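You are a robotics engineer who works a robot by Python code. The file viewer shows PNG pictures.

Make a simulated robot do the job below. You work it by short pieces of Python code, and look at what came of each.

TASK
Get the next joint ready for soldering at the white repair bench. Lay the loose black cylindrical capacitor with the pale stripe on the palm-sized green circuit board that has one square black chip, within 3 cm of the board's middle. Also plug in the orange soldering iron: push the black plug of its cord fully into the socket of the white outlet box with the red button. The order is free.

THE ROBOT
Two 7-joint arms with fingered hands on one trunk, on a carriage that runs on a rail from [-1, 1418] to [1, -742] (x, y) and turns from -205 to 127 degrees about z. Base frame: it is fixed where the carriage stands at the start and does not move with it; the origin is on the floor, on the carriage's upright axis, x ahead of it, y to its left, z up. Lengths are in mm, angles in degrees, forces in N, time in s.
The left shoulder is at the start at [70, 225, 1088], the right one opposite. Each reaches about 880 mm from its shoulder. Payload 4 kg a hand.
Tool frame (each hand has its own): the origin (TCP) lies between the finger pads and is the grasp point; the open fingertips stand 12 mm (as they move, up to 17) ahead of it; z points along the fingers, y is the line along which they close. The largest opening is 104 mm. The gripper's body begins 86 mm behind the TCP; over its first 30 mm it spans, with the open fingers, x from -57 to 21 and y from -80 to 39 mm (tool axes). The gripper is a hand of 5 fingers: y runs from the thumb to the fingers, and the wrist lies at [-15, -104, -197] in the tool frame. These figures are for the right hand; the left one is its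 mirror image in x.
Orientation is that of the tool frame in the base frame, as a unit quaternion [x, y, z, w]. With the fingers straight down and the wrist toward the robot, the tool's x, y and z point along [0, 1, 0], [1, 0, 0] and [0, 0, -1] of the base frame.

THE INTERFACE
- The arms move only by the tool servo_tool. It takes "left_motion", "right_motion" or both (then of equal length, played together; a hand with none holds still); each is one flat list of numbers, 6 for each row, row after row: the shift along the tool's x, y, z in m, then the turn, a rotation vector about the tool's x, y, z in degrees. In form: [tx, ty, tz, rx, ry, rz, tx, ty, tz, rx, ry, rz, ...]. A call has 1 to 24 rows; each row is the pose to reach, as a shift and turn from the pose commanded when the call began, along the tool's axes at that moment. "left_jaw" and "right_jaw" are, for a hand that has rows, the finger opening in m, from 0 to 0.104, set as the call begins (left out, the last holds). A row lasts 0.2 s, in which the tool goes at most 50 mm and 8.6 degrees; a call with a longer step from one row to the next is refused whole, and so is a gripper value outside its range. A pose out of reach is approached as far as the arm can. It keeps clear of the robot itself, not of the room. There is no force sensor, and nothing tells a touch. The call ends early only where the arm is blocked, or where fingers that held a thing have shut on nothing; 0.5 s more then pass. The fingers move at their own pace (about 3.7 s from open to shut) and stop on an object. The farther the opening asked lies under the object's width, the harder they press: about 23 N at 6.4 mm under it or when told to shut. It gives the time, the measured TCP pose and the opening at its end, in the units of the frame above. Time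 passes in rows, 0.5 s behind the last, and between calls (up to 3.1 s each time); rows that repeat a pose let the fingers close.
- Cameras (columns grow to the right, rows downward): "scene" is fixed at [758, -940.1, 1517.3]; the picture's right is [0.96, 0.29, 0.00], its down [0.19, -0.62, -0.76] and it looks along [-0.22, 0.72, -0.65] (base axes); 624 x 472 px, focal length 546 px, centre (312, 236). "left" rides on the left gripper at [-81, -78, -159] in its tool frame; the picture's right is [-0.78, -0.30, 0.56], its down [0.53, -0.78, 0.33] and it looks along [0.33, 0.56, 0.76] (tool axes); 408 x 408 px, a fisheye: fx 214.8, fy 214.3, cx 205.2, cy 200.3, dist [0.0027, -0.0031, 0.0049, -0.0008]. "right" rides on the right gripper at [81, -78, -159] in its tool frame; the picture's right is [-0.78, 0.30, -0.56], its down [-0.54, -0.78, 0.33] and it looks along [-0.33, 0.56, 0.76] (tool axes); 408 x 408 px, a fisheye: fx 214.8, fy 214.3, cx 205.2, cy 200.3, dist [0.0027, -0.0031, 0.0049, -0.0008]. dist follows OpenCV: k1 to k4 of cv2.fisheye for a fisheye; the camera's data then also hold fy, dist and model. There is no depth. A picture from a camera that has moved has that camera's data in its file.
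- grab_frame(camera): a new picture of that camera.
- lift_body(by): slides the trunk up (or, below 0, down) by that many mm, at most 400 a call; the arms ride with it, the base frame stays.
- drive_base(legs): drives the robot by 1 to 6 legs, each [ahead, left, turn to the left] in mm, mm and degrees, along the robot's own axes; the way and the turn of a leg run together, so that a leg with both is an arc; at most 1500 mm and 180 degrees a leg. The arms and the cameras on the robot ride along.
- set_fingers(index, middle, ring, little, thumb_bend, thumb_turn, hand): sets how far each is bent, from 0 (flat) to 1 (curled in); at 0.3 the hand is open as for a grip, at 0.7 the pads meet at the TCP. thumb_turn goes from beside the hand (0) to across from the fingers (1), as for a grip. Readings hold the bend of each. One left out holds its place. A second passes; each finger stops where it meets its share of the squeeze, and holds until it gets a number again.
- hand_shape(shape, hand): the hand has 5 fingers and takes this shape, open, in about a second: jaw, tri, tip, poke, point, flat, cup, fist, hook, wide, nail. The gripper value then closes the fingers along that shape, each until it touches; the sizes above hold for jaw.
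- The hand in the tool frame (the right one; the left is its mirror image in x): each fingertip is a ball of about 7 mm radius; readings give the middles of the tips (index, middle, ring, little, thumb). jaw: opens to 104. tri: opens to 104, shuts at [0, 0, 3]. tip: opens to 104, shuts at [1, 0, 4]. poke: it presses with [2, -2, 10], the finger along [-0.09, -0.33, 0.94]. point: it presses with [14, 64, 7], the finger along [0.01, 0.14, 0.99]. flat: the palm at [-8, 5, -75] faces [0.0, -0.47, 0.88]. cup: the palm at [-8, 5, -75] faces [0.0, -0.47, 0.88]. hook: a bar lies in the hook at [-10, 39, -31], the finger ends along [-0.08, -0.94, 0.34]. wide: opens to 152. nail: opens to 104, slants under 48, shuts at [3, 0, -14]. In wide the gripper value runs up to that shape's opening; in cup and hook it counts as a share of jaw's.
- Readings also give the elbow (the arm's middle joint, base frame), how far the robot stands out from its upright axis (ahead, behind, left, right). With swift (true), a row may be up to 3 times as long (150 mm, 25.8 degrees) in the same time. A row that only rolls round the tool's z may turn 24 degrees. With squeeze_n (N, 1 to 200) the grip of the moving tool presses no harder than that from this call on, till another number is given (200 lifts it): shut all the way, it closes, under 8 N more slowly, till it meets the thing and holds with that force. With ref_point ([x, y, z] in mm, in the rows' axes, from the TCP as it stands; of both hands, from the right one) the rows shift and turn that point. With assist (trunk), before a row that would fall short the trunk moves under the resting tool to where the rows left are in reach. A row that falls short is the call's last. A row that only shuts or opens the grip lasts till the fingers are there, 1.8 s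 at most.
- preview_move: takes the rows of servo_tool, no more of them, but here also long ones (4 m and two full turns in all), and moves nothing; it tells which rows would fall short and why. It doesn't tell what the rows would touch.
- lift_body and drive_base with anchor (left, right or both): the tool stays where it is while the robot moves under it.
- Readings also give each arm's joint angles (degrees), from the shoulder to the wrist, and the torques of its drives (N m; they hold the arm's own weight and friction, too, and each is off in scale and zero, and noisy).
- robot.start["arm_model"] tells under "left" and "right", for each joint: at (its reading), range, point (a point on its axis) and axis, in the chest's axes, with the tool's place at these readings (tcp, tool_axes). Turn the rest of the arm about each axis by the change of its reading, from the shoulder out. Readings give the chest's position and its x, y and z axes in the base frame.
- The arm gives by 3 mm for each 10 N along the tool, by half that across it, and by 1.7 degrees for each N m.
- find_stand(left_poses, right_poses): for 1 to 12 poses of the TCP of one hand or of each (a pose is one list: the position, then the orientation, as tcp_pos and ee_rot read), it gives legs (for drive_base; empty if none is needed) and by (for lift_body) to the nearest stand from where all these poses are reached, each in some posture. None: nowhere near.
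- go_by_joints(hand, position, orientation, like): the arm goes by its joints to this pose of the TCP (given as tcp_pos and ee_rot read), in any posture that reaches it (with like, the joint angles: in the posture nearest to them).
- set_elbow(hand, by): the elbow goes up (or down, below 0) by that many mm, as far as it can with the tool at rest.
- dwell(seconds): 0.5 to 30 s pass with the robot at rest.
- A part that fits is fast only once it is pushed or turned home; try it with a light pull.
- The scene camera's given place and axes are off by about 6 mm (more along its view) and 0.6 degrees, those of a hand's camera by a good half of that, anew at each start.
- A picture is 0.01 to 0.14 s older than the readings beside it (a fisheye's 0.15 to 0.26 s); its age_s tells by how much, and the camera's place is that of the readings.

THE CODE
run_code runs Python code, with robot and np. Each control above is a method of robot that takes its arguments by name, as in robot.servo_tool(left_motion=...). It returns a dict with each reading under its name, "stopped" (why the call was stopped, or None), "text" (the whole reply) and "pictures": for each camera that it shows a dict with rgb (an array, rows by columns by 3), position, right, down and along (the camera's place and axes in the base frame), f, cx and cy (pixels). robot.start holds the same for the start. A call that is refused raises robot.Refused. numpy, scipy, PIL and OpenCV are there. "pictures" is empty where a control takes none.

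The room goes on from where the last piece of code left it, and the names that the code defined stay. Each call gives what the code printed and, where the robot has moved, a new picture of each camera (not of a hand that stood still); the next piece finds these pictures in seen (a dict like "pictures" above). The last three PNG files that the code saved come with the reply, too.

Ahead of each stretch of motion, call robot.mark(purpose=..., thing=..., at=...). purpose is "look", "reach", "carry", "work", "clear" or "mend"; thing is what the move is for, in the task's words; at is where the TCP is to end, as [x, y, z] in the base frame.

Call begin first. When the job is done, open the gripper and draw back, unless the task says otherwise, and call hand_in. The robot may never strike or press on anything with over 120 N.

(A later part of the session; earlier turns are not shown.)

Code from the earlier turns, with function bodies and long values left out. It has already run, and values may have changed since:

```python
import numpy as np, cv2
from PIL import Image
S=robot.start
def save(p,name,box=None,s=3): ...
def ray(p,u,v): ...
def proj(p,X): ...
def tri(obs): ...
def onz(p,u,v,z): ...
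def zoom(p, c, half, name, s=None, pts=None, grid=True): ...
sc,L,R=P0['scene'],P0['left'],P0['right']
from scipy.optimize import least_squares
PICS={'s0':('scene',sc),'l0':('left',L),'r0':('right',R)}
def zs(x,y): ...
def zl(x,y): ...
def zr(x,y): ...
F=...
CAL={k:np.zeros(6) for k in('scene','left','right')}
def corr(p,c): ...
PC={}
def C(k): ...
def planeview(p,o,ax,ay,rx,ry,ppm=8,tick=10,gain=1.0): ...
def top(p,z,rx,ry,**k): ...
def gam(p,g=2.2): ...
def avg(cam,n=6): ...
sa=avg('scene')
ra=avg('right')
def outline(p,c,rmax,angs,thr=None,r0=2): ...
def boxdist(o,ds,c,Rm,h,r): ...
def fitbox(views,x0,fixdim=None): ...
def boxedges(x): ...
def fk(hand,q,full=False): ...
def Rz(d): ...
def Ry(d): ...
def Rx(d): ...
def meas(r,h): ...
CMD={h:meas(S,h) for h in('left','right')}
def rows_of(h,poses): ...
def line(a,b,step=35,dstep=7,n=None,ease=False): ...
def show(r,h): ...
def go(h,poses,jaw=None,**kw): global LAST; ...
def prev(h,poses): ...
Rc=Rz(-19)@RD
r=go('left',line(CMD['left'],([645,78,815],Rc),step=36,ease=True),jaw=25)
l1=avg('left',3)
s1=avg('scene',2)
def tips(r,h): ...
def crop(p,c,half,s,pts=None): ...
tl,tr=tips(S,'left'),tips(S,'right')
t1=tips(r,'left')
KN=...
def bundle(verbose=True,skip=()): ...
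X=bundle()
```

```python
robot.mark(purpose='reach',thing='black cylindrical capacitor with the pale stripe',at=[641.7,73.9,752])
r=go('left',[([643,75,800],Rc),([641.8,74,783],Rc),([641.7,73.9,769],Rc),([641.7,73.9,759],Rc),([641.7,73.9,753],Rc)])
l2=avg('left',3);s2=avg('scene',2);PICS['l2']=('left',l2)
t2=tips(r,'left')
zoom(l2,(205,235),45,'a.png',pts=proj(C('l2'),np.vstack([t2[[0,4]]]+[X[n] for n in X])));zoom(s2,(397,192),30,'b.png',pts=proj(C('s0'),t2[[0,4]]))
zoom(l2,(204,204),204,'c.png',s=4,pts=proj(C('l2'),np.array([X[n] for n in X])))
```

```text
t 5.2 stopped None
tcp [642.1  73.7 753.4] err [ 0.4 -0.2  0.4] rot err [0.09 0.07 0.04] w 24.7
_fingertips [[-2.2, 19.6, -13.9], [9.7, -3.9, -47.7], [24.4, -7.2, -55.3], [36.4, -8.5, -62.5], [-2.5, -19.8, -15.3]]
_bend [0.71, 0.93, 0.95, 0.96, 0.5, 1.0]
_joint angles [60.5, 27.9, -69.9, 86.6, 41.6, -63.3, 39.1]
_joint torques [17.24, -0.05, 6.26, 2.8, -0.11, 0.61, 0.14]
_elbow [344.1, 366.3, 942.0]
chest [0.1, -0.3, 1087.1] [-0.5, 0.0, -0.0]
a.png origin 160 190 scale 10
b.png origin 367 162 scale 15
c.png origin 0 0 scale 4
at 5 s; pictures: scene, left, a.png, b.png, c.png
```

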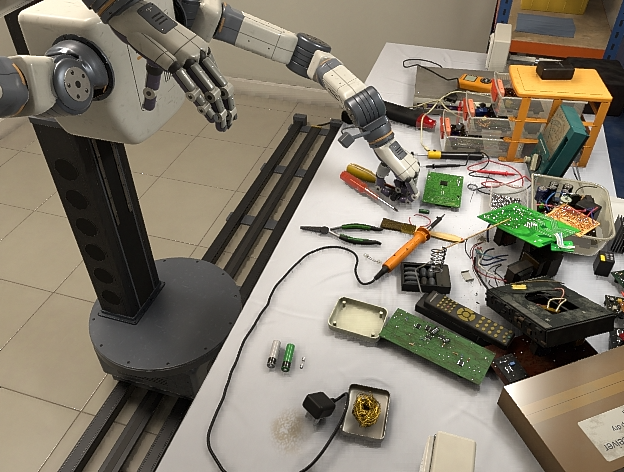

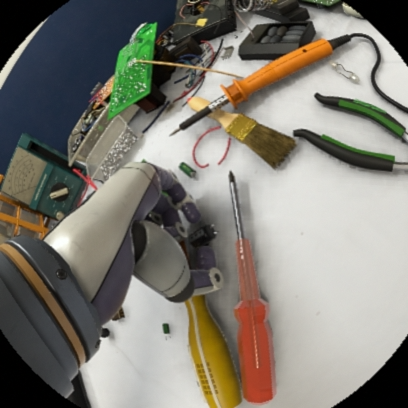

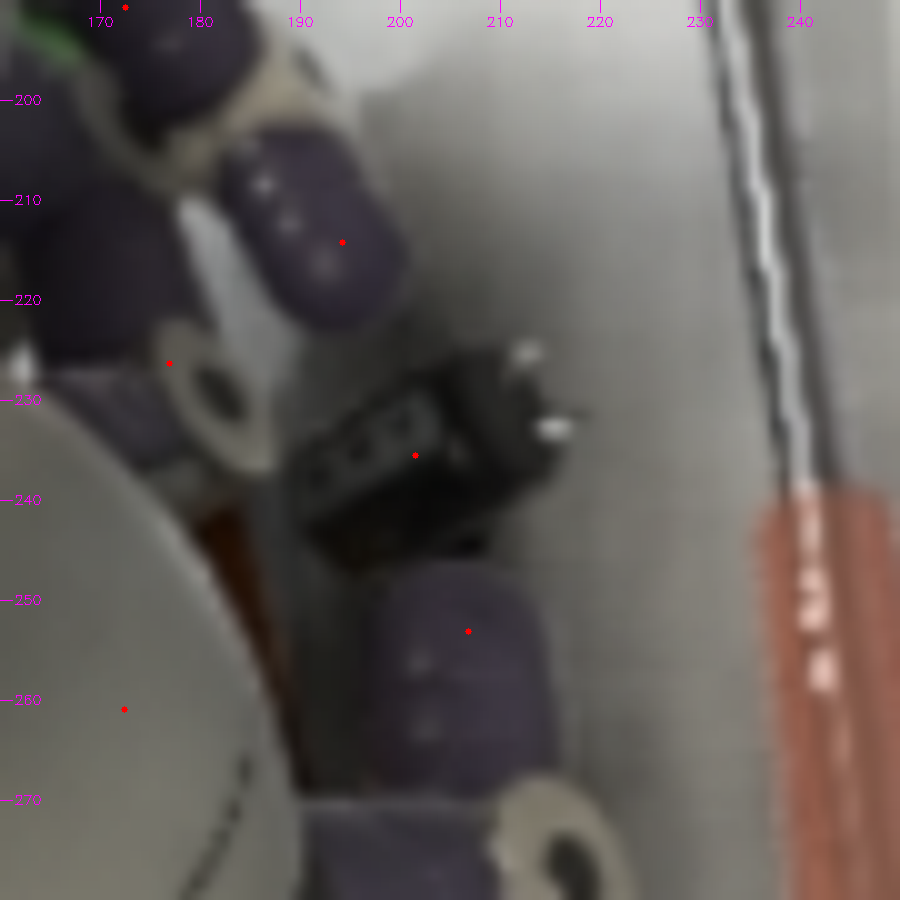

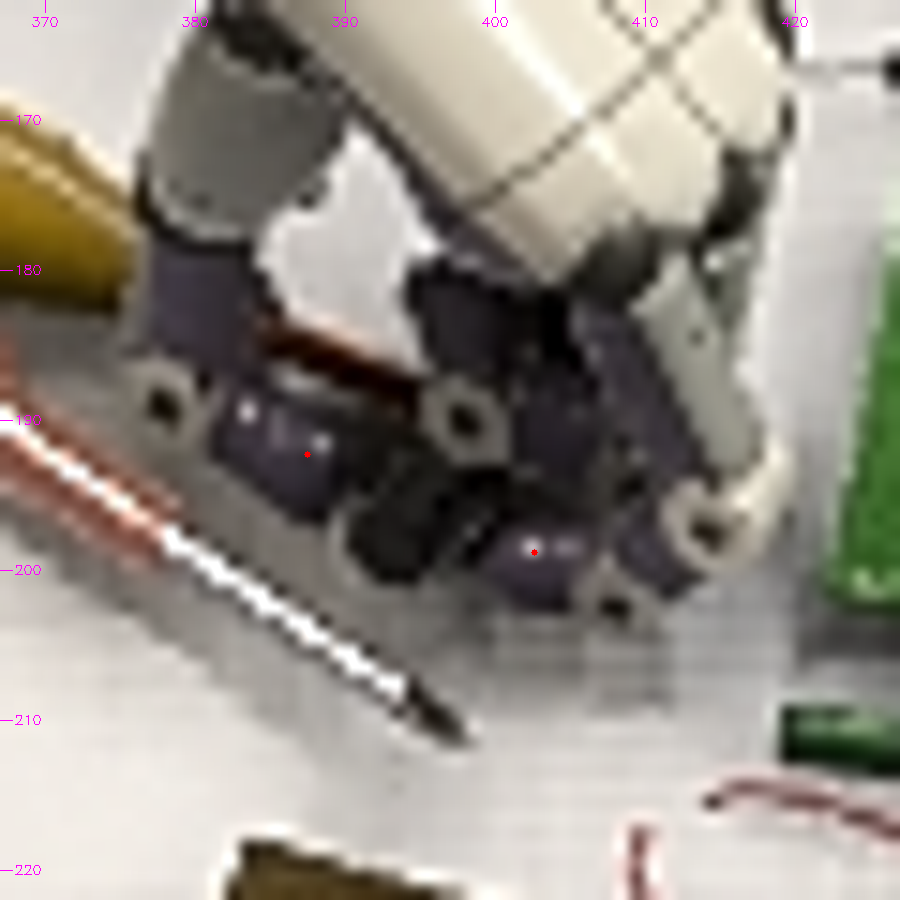

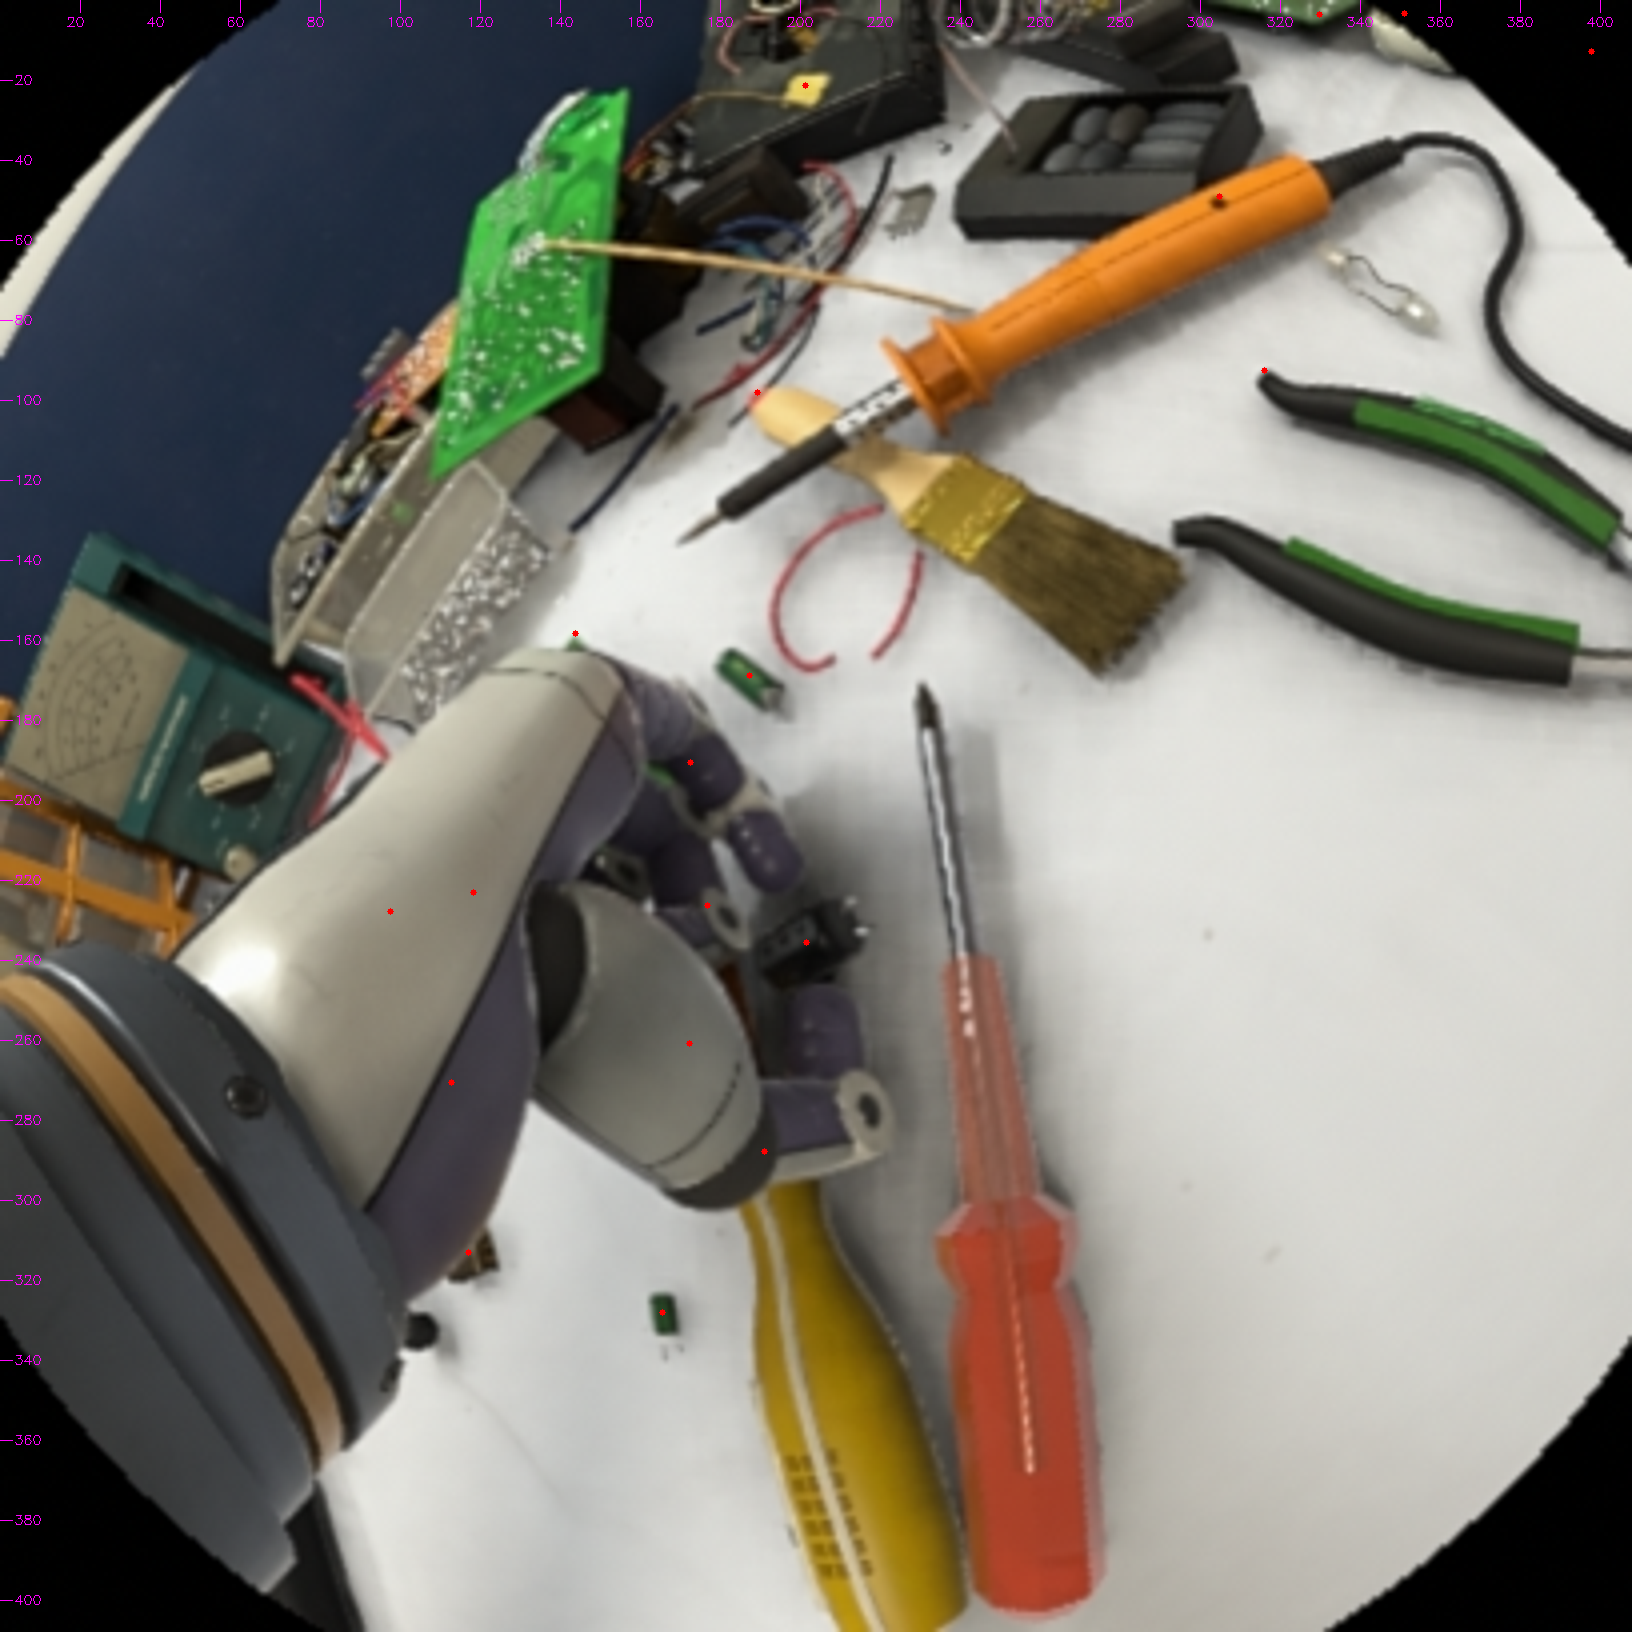

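```python
robot.mark(purpose='reach',thing='black cylindrical capacitor with the pale stripe',at=[641.3,73.7,750])
r=go('left',[([641.3,73.7,750],Rc)])
r=go('left',[CMD['left']],jaw=0,squeeze_n=5)
l3=avg('left',3);s3=avg('scene',2)
t2=tips(r,'left')
zoom(gam(l3,1.6),(205,235),45,'a.png');zoom(gam(s3,1.6),(397,192),30,'b.png')
```

```text
t 5.8 stopped None
tcp [641.9  73.3 753. ] err [ 0.6 -0.4  3. ] rot err [-0.09 -0.07  0.2 ] w 24.9
_fingertips [[-2.2, 19.6, -13.9], [9.7, -3.9, -47.7], [24.4, -7.2, -55.3], [36.4, -8.5, -62.5], [-2.5, -19.8, -15.3]]
_bend [0.71, 0.93, 0.95, 0.96, 0.5, 1.0]
_joint angles [60.3, 27.9, -69.8, 86.6, 41.3, -63.1, 39.3]
_joint torques [14.97, 0.79, 5.1, 3.03, 0.22, 0.19, 0.13]
_elbow [344.1, 366.3, 942.0]
chest [-0.3, -0.3, 1087.1] [-0.5, 0.0, -0.0]
t 7.8 stopped None
tcp [639.8  72.6 753.8] err [-1.5 -1.1  3.8] rot err [0.   0.   0.04] w 9.5
_fingertips [[-3.5, 7.6, -14.0], [8.9, -4.4, -52.2], [24.9, -7.0, -59.2], [35.5, -8.5, -65.7], [-3.6, -16.2, -15.5]]
_bend [0.75, 0.96, 0.98, 0.99, 0.5, 1.0]
_joint angles [60.3, 27.9, -69.8, 86.7, 41.4, -63.2, 39.3]
_joint torques [15.82, 1.46, 5.12, 2.18, -0.05, 0.26, 0.08]
_elbow [341.1, 367.6, 940.3]
chest [-2.0, -0.2, 1087.9] [-0.5, 0.0, -0.0]
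a.png origin 160 190 scale 10
b.png origin 367 162 scale 15
at 8 s; pictures: scene, left, a.png, b.png
```

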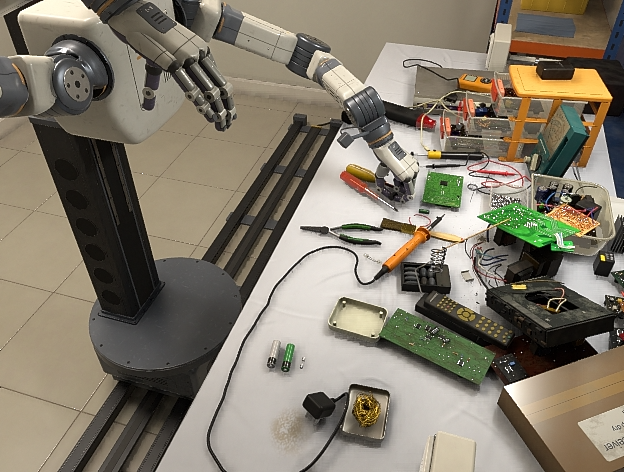

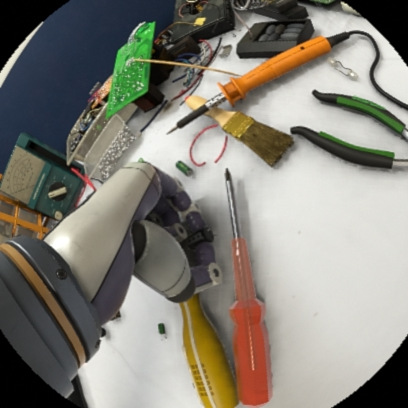

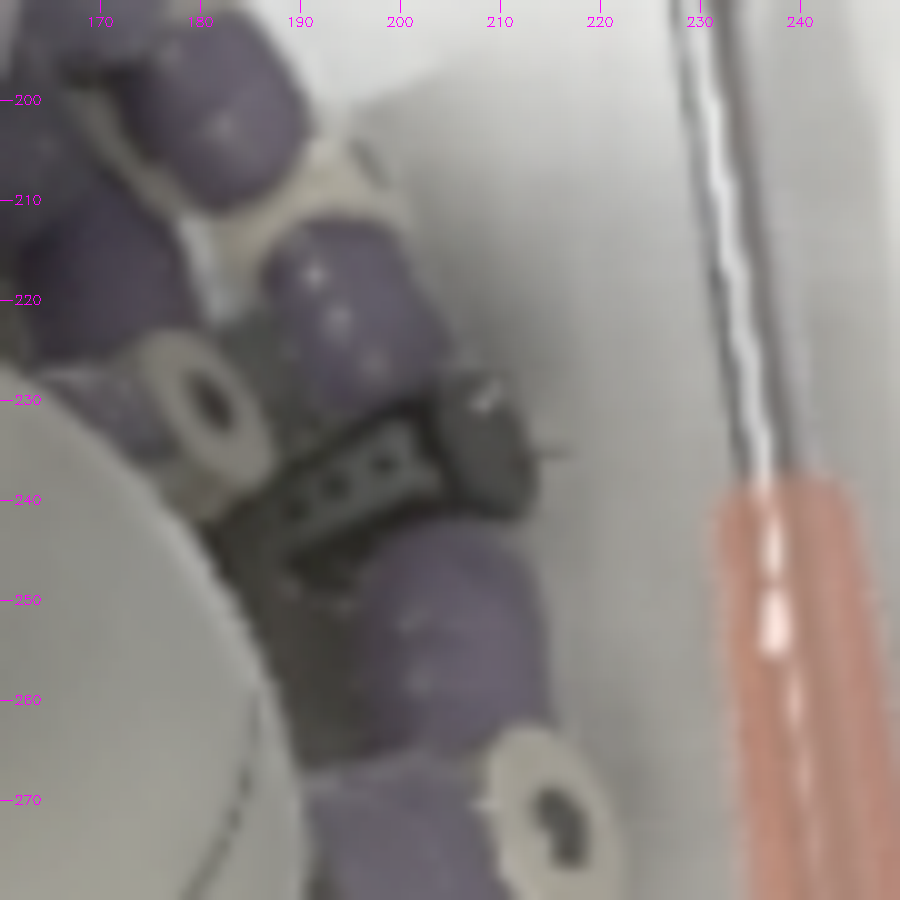

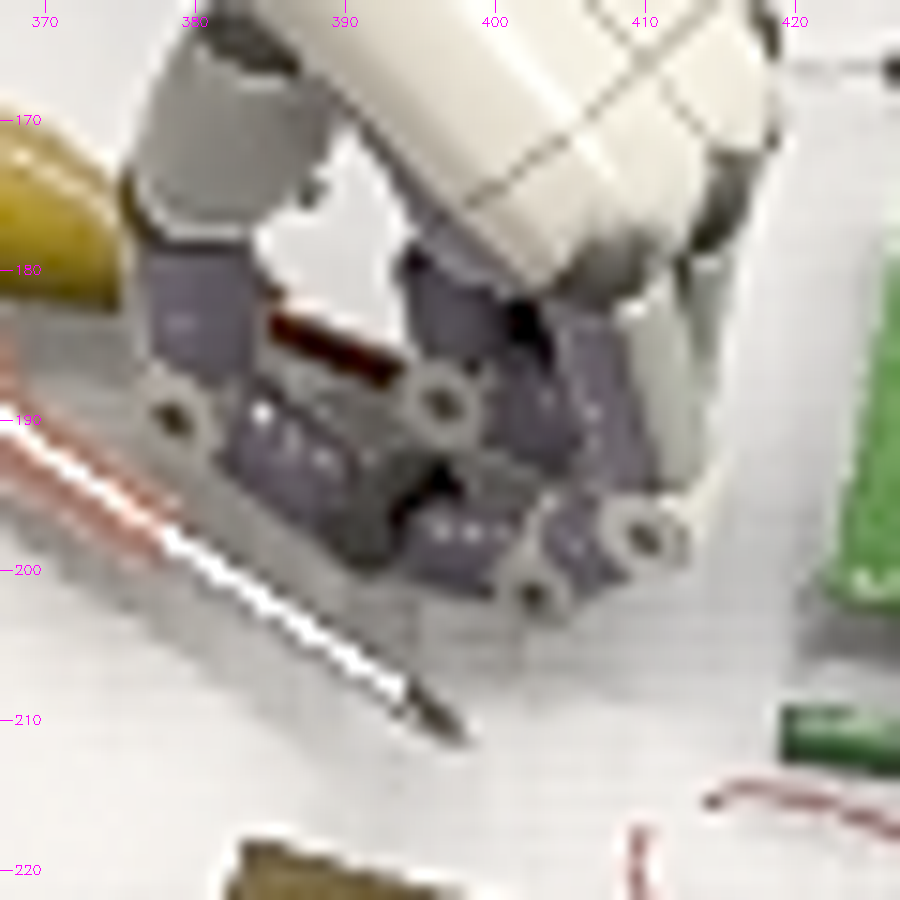

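```python
robot.mark(purpose='carry',thing='black cylindrical capacitor with the pale stripe',at=[746,124,765])
r=go('left',[([640.8,72.5,757],Rc),([640.5,71.5,765],Rc),([640.5,71.5,773],Rc),([640.5,71.5,781],Rc),([641,72,789],Rc),([643,73,797],Rc)])
l3=avg('left',3);s3=avg('scene',2)
zoom(gam(l3,1.6),(205,235),45,'a.png');zoom(gam(s3,1.2),(410,185),50,'b.png')
print(np.mean([X[k] for k in('b1','b2','b3','b4')],0))
```

```text
t 9.4 stopped None
tcp [643.6  73.1 797.3] err [0.6 0.1 0.3] rot err [0.09 0.07 0.2 ] w 9.3
_fingertips [[-3.7, 8.6, -14.2], [8.8, -2.5, -56.8], [25.7, -6.1, -64.1], [36.8, -5.5, -69.0], [-3.6, -16.2, -15.5]]
_bend [0.75, 1.0, 1.0, 1.0, 0.5, 1.0]
_joint angles [64.5, 28.4, -68.8, 88.9, 45.0, -67.7, 39.0]
_joint torques [18.9, 0.92, 6.57, 3.03, -0.12, 0.45, 0.13]
_elbow [352.3, 367.3, 963.4]
chest [0.2, -0.2, 1086.7] [-0.5, 0.0, -0.0]
a.png origin 160 190 scale 10
b.png origin 360 135 scale 9
[743.182 130.466 767.542]
at 9 s; pictures: scene, left, a.png, b.png
```

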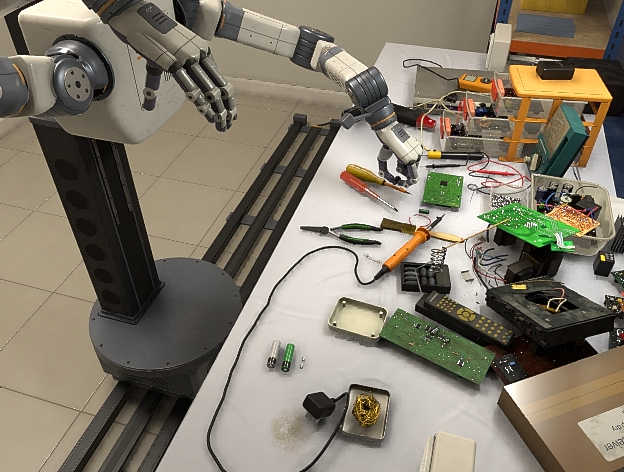

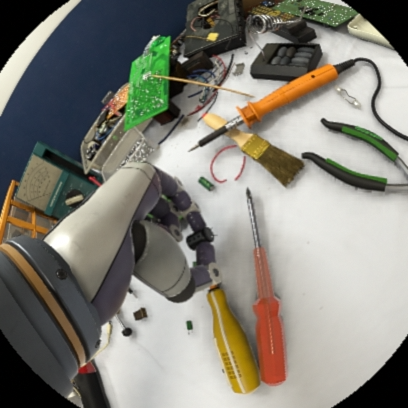

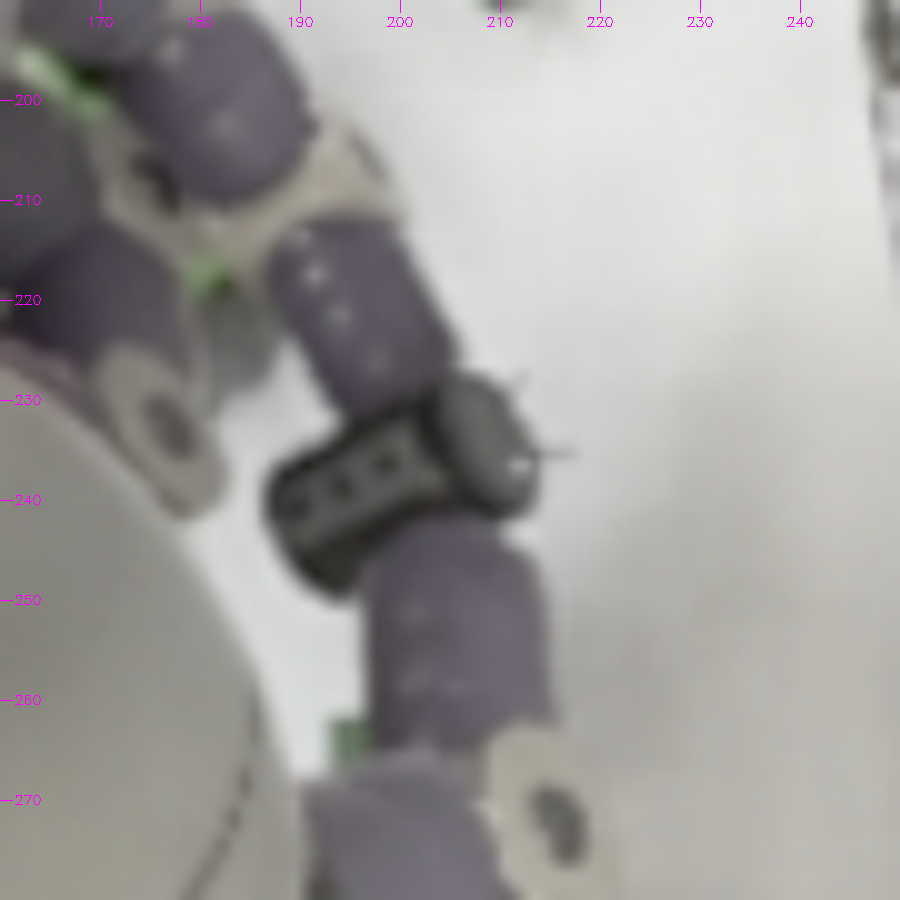

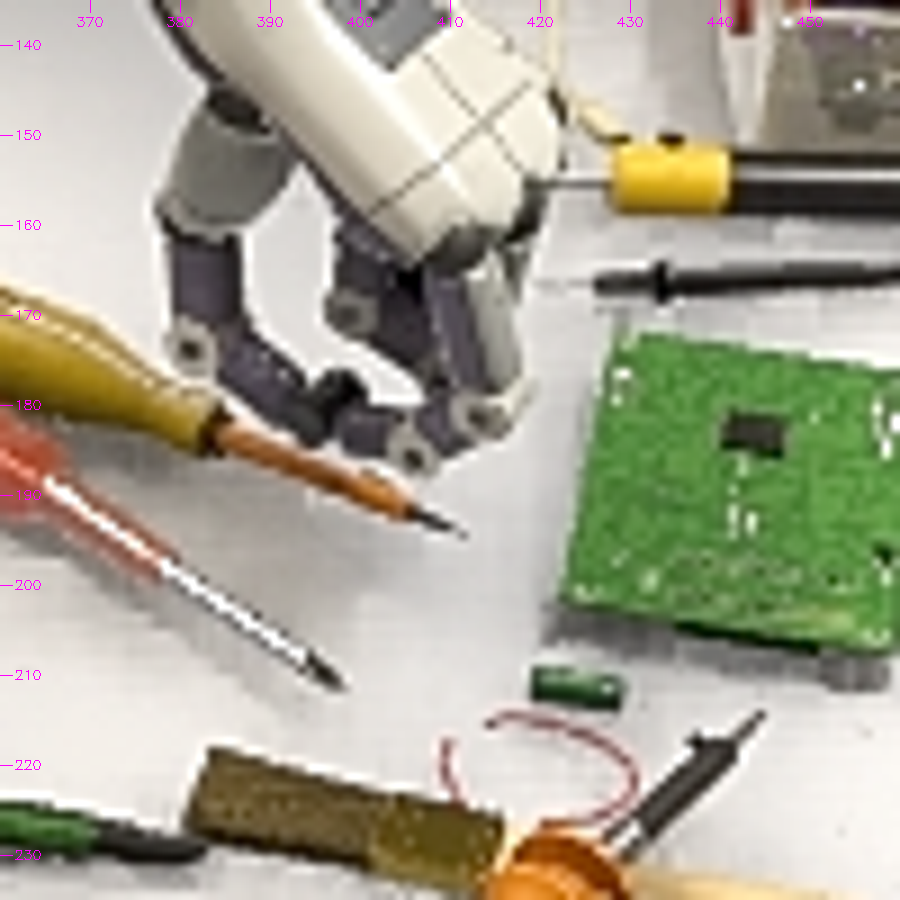

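```python
robot.mark(purpose='carry',thing='black cylindrical capacitor with the pale stripe',at=[747.4,125.6,764])
r=go('left',[([654,79,803],Rc),([675,89,806],Rc),([700,102,805],Rc),([723,113,800],Rc),([739,121,791],Rc),([746,125,781],Rc),([747.4,125.6,773],Rc),([747.4,125.6,767.5],Rc),([747.4,125.6,764.5],Rc)])
l4=avg('left',3);s4=avg('scene',2)
zoom(gam(l4,1.6),(205,235),45,'a.png');zoom(gam(s4,1.2),(440,185),35,'b.png')
```

```text
t 11.7 stopped None
tcp [746.5 125.  765.5] err [-0.9 -0.6  1. ] rot err [0.09 0.07 0.2 ] w 9.0
_fingertips [[-3.7, 8.6, -14.2], [8.8, -2.5, -56.8], [25.7, -6.1, -64.1], [36.8, -5.5, -69.0], [-3.6, -16.2, -15.5]]
_bend [0.75, 1.0, 1.0, 1.0, 0.5, 1.0]
_joint angles [67.5, 20.7, -67.2, 57.1, 55.0, -54.4, 16.4]
_joint torques [20.48, 0.14, 5.19, 2.58, 0.04, 0.68, 0.11]
_elbow [372.0, 328.2, 970.5]
chest [0.0, -0.1, 1086.7] [-0.5, 0.0, -0.0]
a.png origin 160 190 scale 10
b.png origin 405 150 scale 12
at 12 s; pictures: scene, left, a.png, b.png
```

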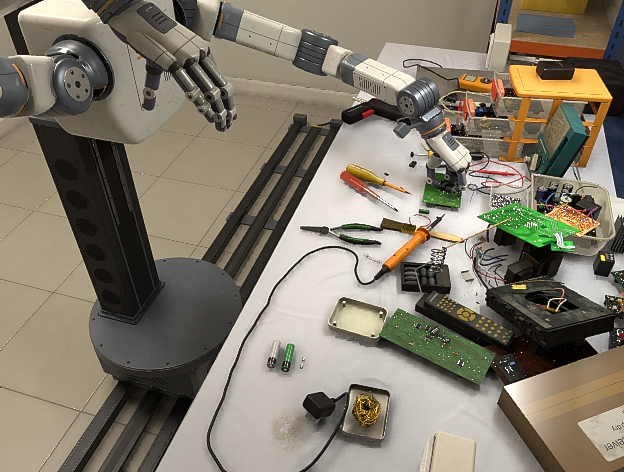

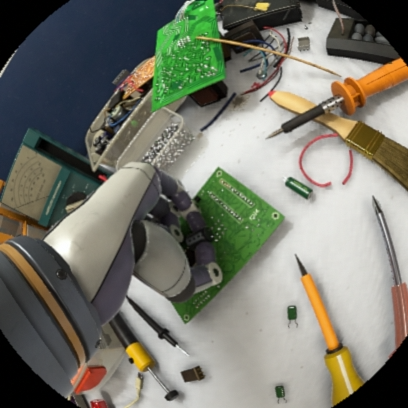

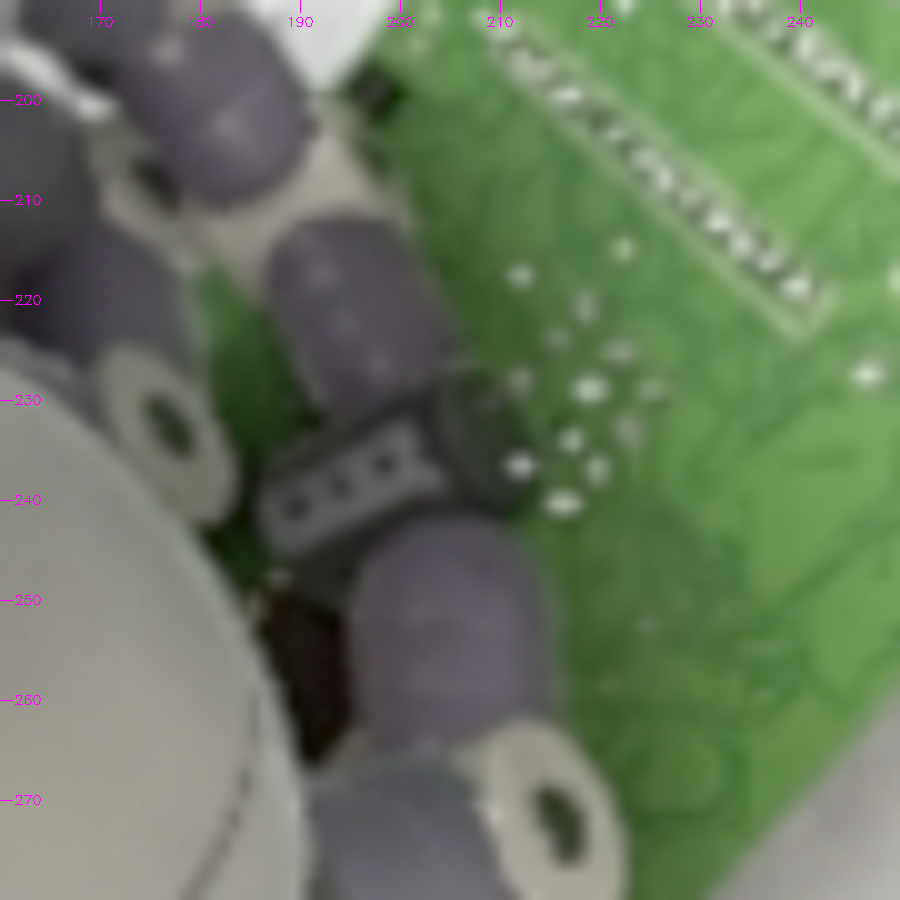

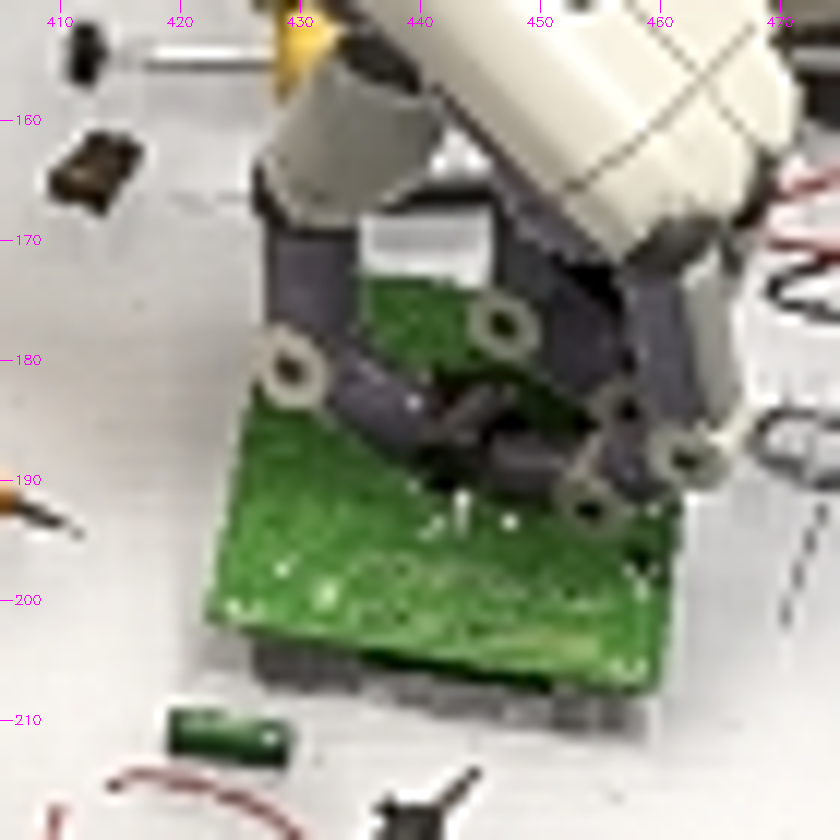

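```python
PICS['l4']=('left',l4)
for n,uv in dict(sm1=(664/4,1314/4),gcap=(750/4,680/4),cap=(202.2,236.2),irondot=(1219/4,202/4),tag=(806/4,90/4),brush=(756/4,398/4),plh=(1266/4,376/4)).items():F[n]['l2']=uv
zoom(l4,(240,280),125,'a.png',s=6,pts=proj(C('l4'),np.array([X[n] for n in X])))
zoom(l4,(270,100),100,'b.png',s=6,pts=proj(C('l4'),np.array([X[n] for n in X])))
```

```text
a.png origin 115 155 scale 6
b.png origin 170 0 scale 6
at 12 s; pictures: a.png, b.png
```

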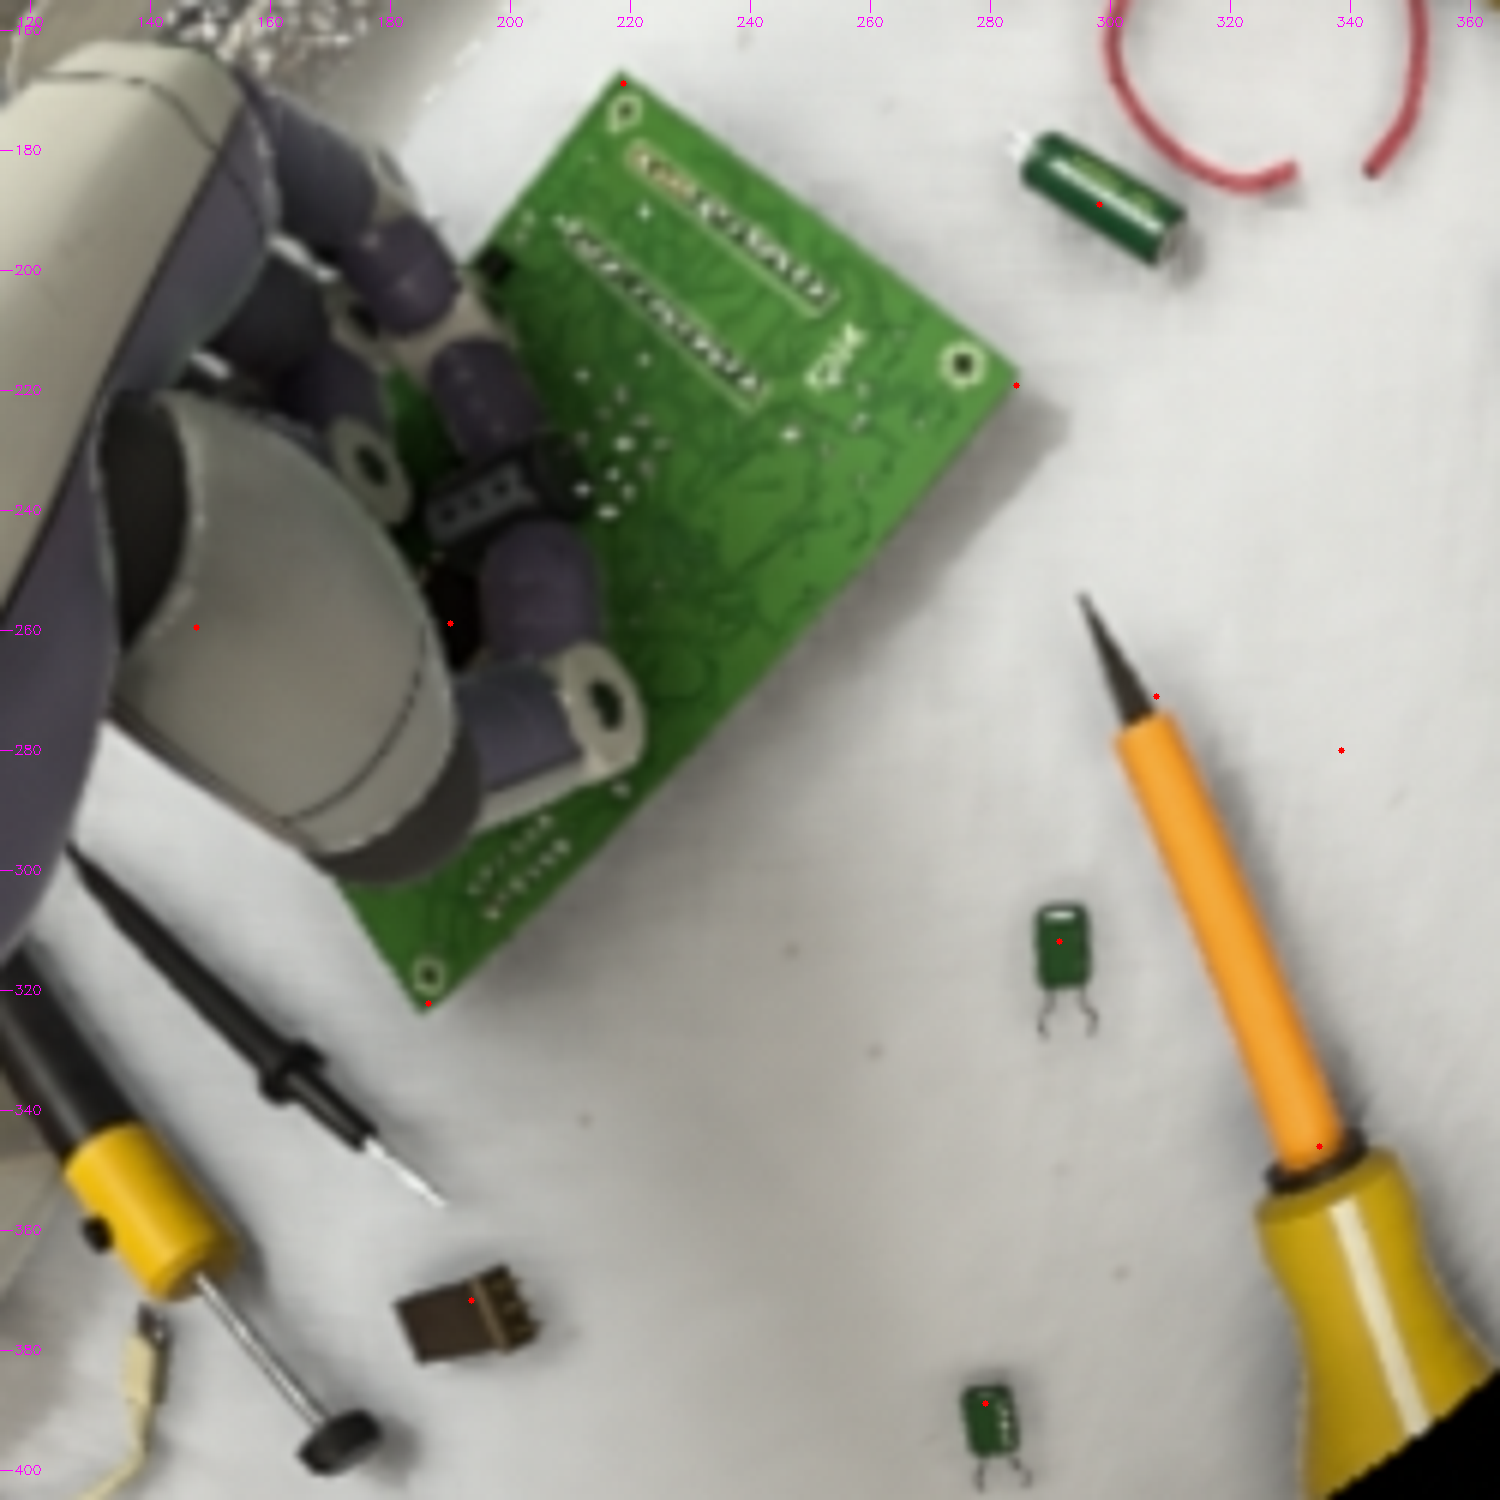

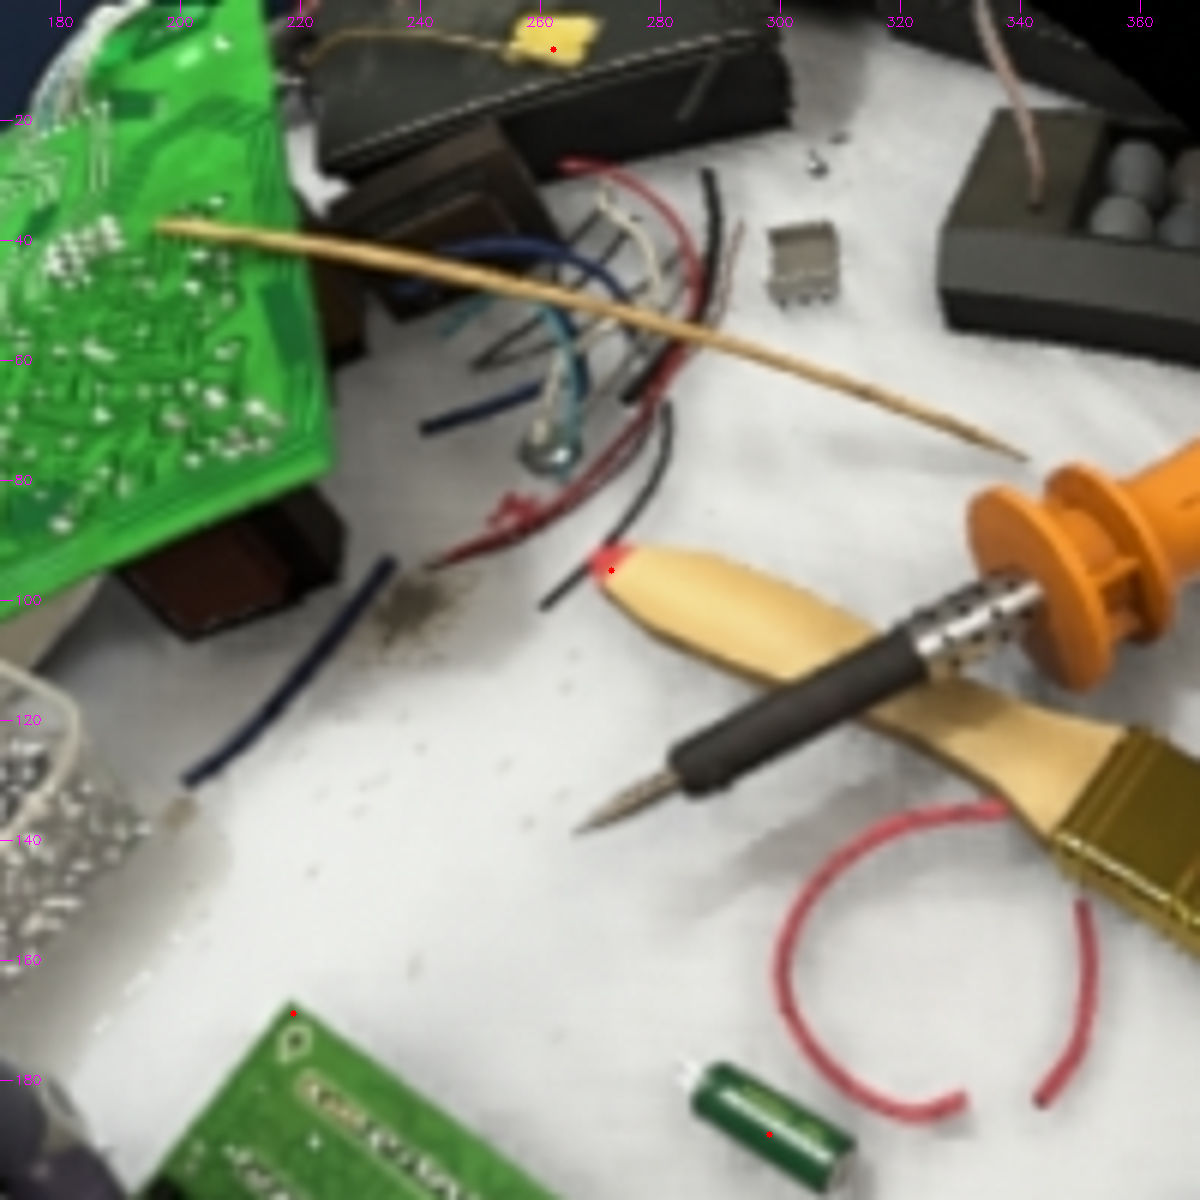

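```python
za=lambda x,y:(115+x/6,155+y/6);zb=lambda x,y:(170+x/6,y/6)
for n,uv in dict(sm1=za(990,1421),sm2=za(1062,946),gcap=za(1104,198),brown=za(467,1316),b1=za(422,1017),b2=za(1024,372),b3=za(620,67),tag=zb(552,40),brush=zb(608,563)).items():F[n]['l4']=uv
X=bundle()
```

```text
{'scene': array([ 3.21,  4.18,  5.58,  0.05, -0.25,  0.1 ]), 'left': array([ 0.25,  1.45, -0.55,  0.07,  0.05,  0.17]), 'right': array([ 1.05, -4.48, -4.49, -0.14,  0.04,  0.02])}
rms 0.24433230621853708 []
chip [741.2 148.2 771.9]
sm1 [603.8 162.9 759.9]
sm2 [649.8 114.2 760. ]
gcap [712.2  41.1 762. ]
cap [641.   73.4 764.5]
brown [658.  221.8 761.9]
b1 [699.2 191.3 768.6]
b2 [702.8  66.5 768.1]
b3 [786.7  69.  770. ]
b4 [782.2 193.  769.3]
ysd [661.5  83.4 773.6]
ysd2 [609.  105.2 773.8]
irondot [ 678.7 -137.2  779.2]
remote [ 826.1 -264.4  793.3]
tag [ 909.  -176.1  799.3]
post1 [ 614.1 -280.3  772.4]
post2 [ 683.1 -284.3  771.9]
gb1 [ 710.  -268.4  774.7]
gb2 [ 861.2 -387.6  774.7]
gb3 [ 882.4 -318.9  773.2]
brush [801.8 -31.4 764.2]
plh [644.3 -94.3 764. ]
pltip [469.7 -94.1 765. ]
fuse1 [ 579.  -412.7  760. ]
fuse2 [ 580.9 -427.7  760.7]
at 12 s; pictures: none, as the robot has not moved
```

```python
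robot.mark(purpose='clear',thing='black cylindrical capacitor with the pale stripe',at=[735,120,850])
r=go('left',[CMD['left']],jaw=30)
l5=robot.grab_frame(camera='left')['pictures']['left']
r=go('left',[([747,125.7,770],Rc),([746.5,126,782],Rc),([745,125,802],Rc),([741,123,828],Rc),([735,120,850],Rc)])
l6=avg('left',3);s6=avg('scene',2);PICS['l6']=('left',l6)
zoom(gam(l5,1.6),(205,235),45,'a.png');zoom(gam(s6,1.2),(440,185),35,'b.png');zoom(l6,(235,235),60,'c.png')
```

```text
t 13.1 stopped None
tcp [746.8 125.5 764.2] err [-0.6 -0.1 -0.3] rot err [0.12 0.23 0.2 ] w 32.9
_fingertips [[-2.1, 21.7, -15.6], [8.4, -2.6, -48.8], [24.8, -6.8, -57.4], [36.0, -8.1, -62.9], [-1.4, -23.3, -15.5]]
_bend [0.71, 0.94, 0.96, 0.97, 0.48, 1.0]
_joint angles [67.5, 20.7, -67.2, 57.1, 55.0, -54.4, 16.4]
_joint torques [20.37, 0.92, 4.83, 3.02, 0.0, 0.71, 0.18]
_elbow [372.3, 329.4, 969.4]
chest [0.1, -0.1, 1086.7] [-0.5, 0.0, -0.0]
t 14.8 stopped None
tcp [734.8 121.3 849.9] err [-0.2  1.3 -0.1] rot err [0.12 0.23 0.2 ] w 30.2
_fingertips [[-1.6, 22.1, -14.2], [8.8, -4.1, -46.6], [25.1, -7.1, -55.8], [36.5, -8.0, -61.8], [-1.1, -23.4, -15.1]]
_bend [0.7, 0.93, 0.95, 0.96, 0.5, 1.0]
_joint angles [72.8, 23.6, -64.5, 66.2, 55.9, -64.8, 20.0]
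_joint torques [21.55, 0.01, 6.11, 2.29, 0.12, 0.62, 0.09]
_elbow [378.9, 343.5, 1001.6]
chest [0.3, -0.1, 1086.7] [-0.5, 0.0, -0.0]
a.png origin 160 190 scale 10
b.png origin 405 150 scale 12
c.png origin 175 175 scale 7
at 15 s; pictures: scene, left, a.png, b.png, c.png
```

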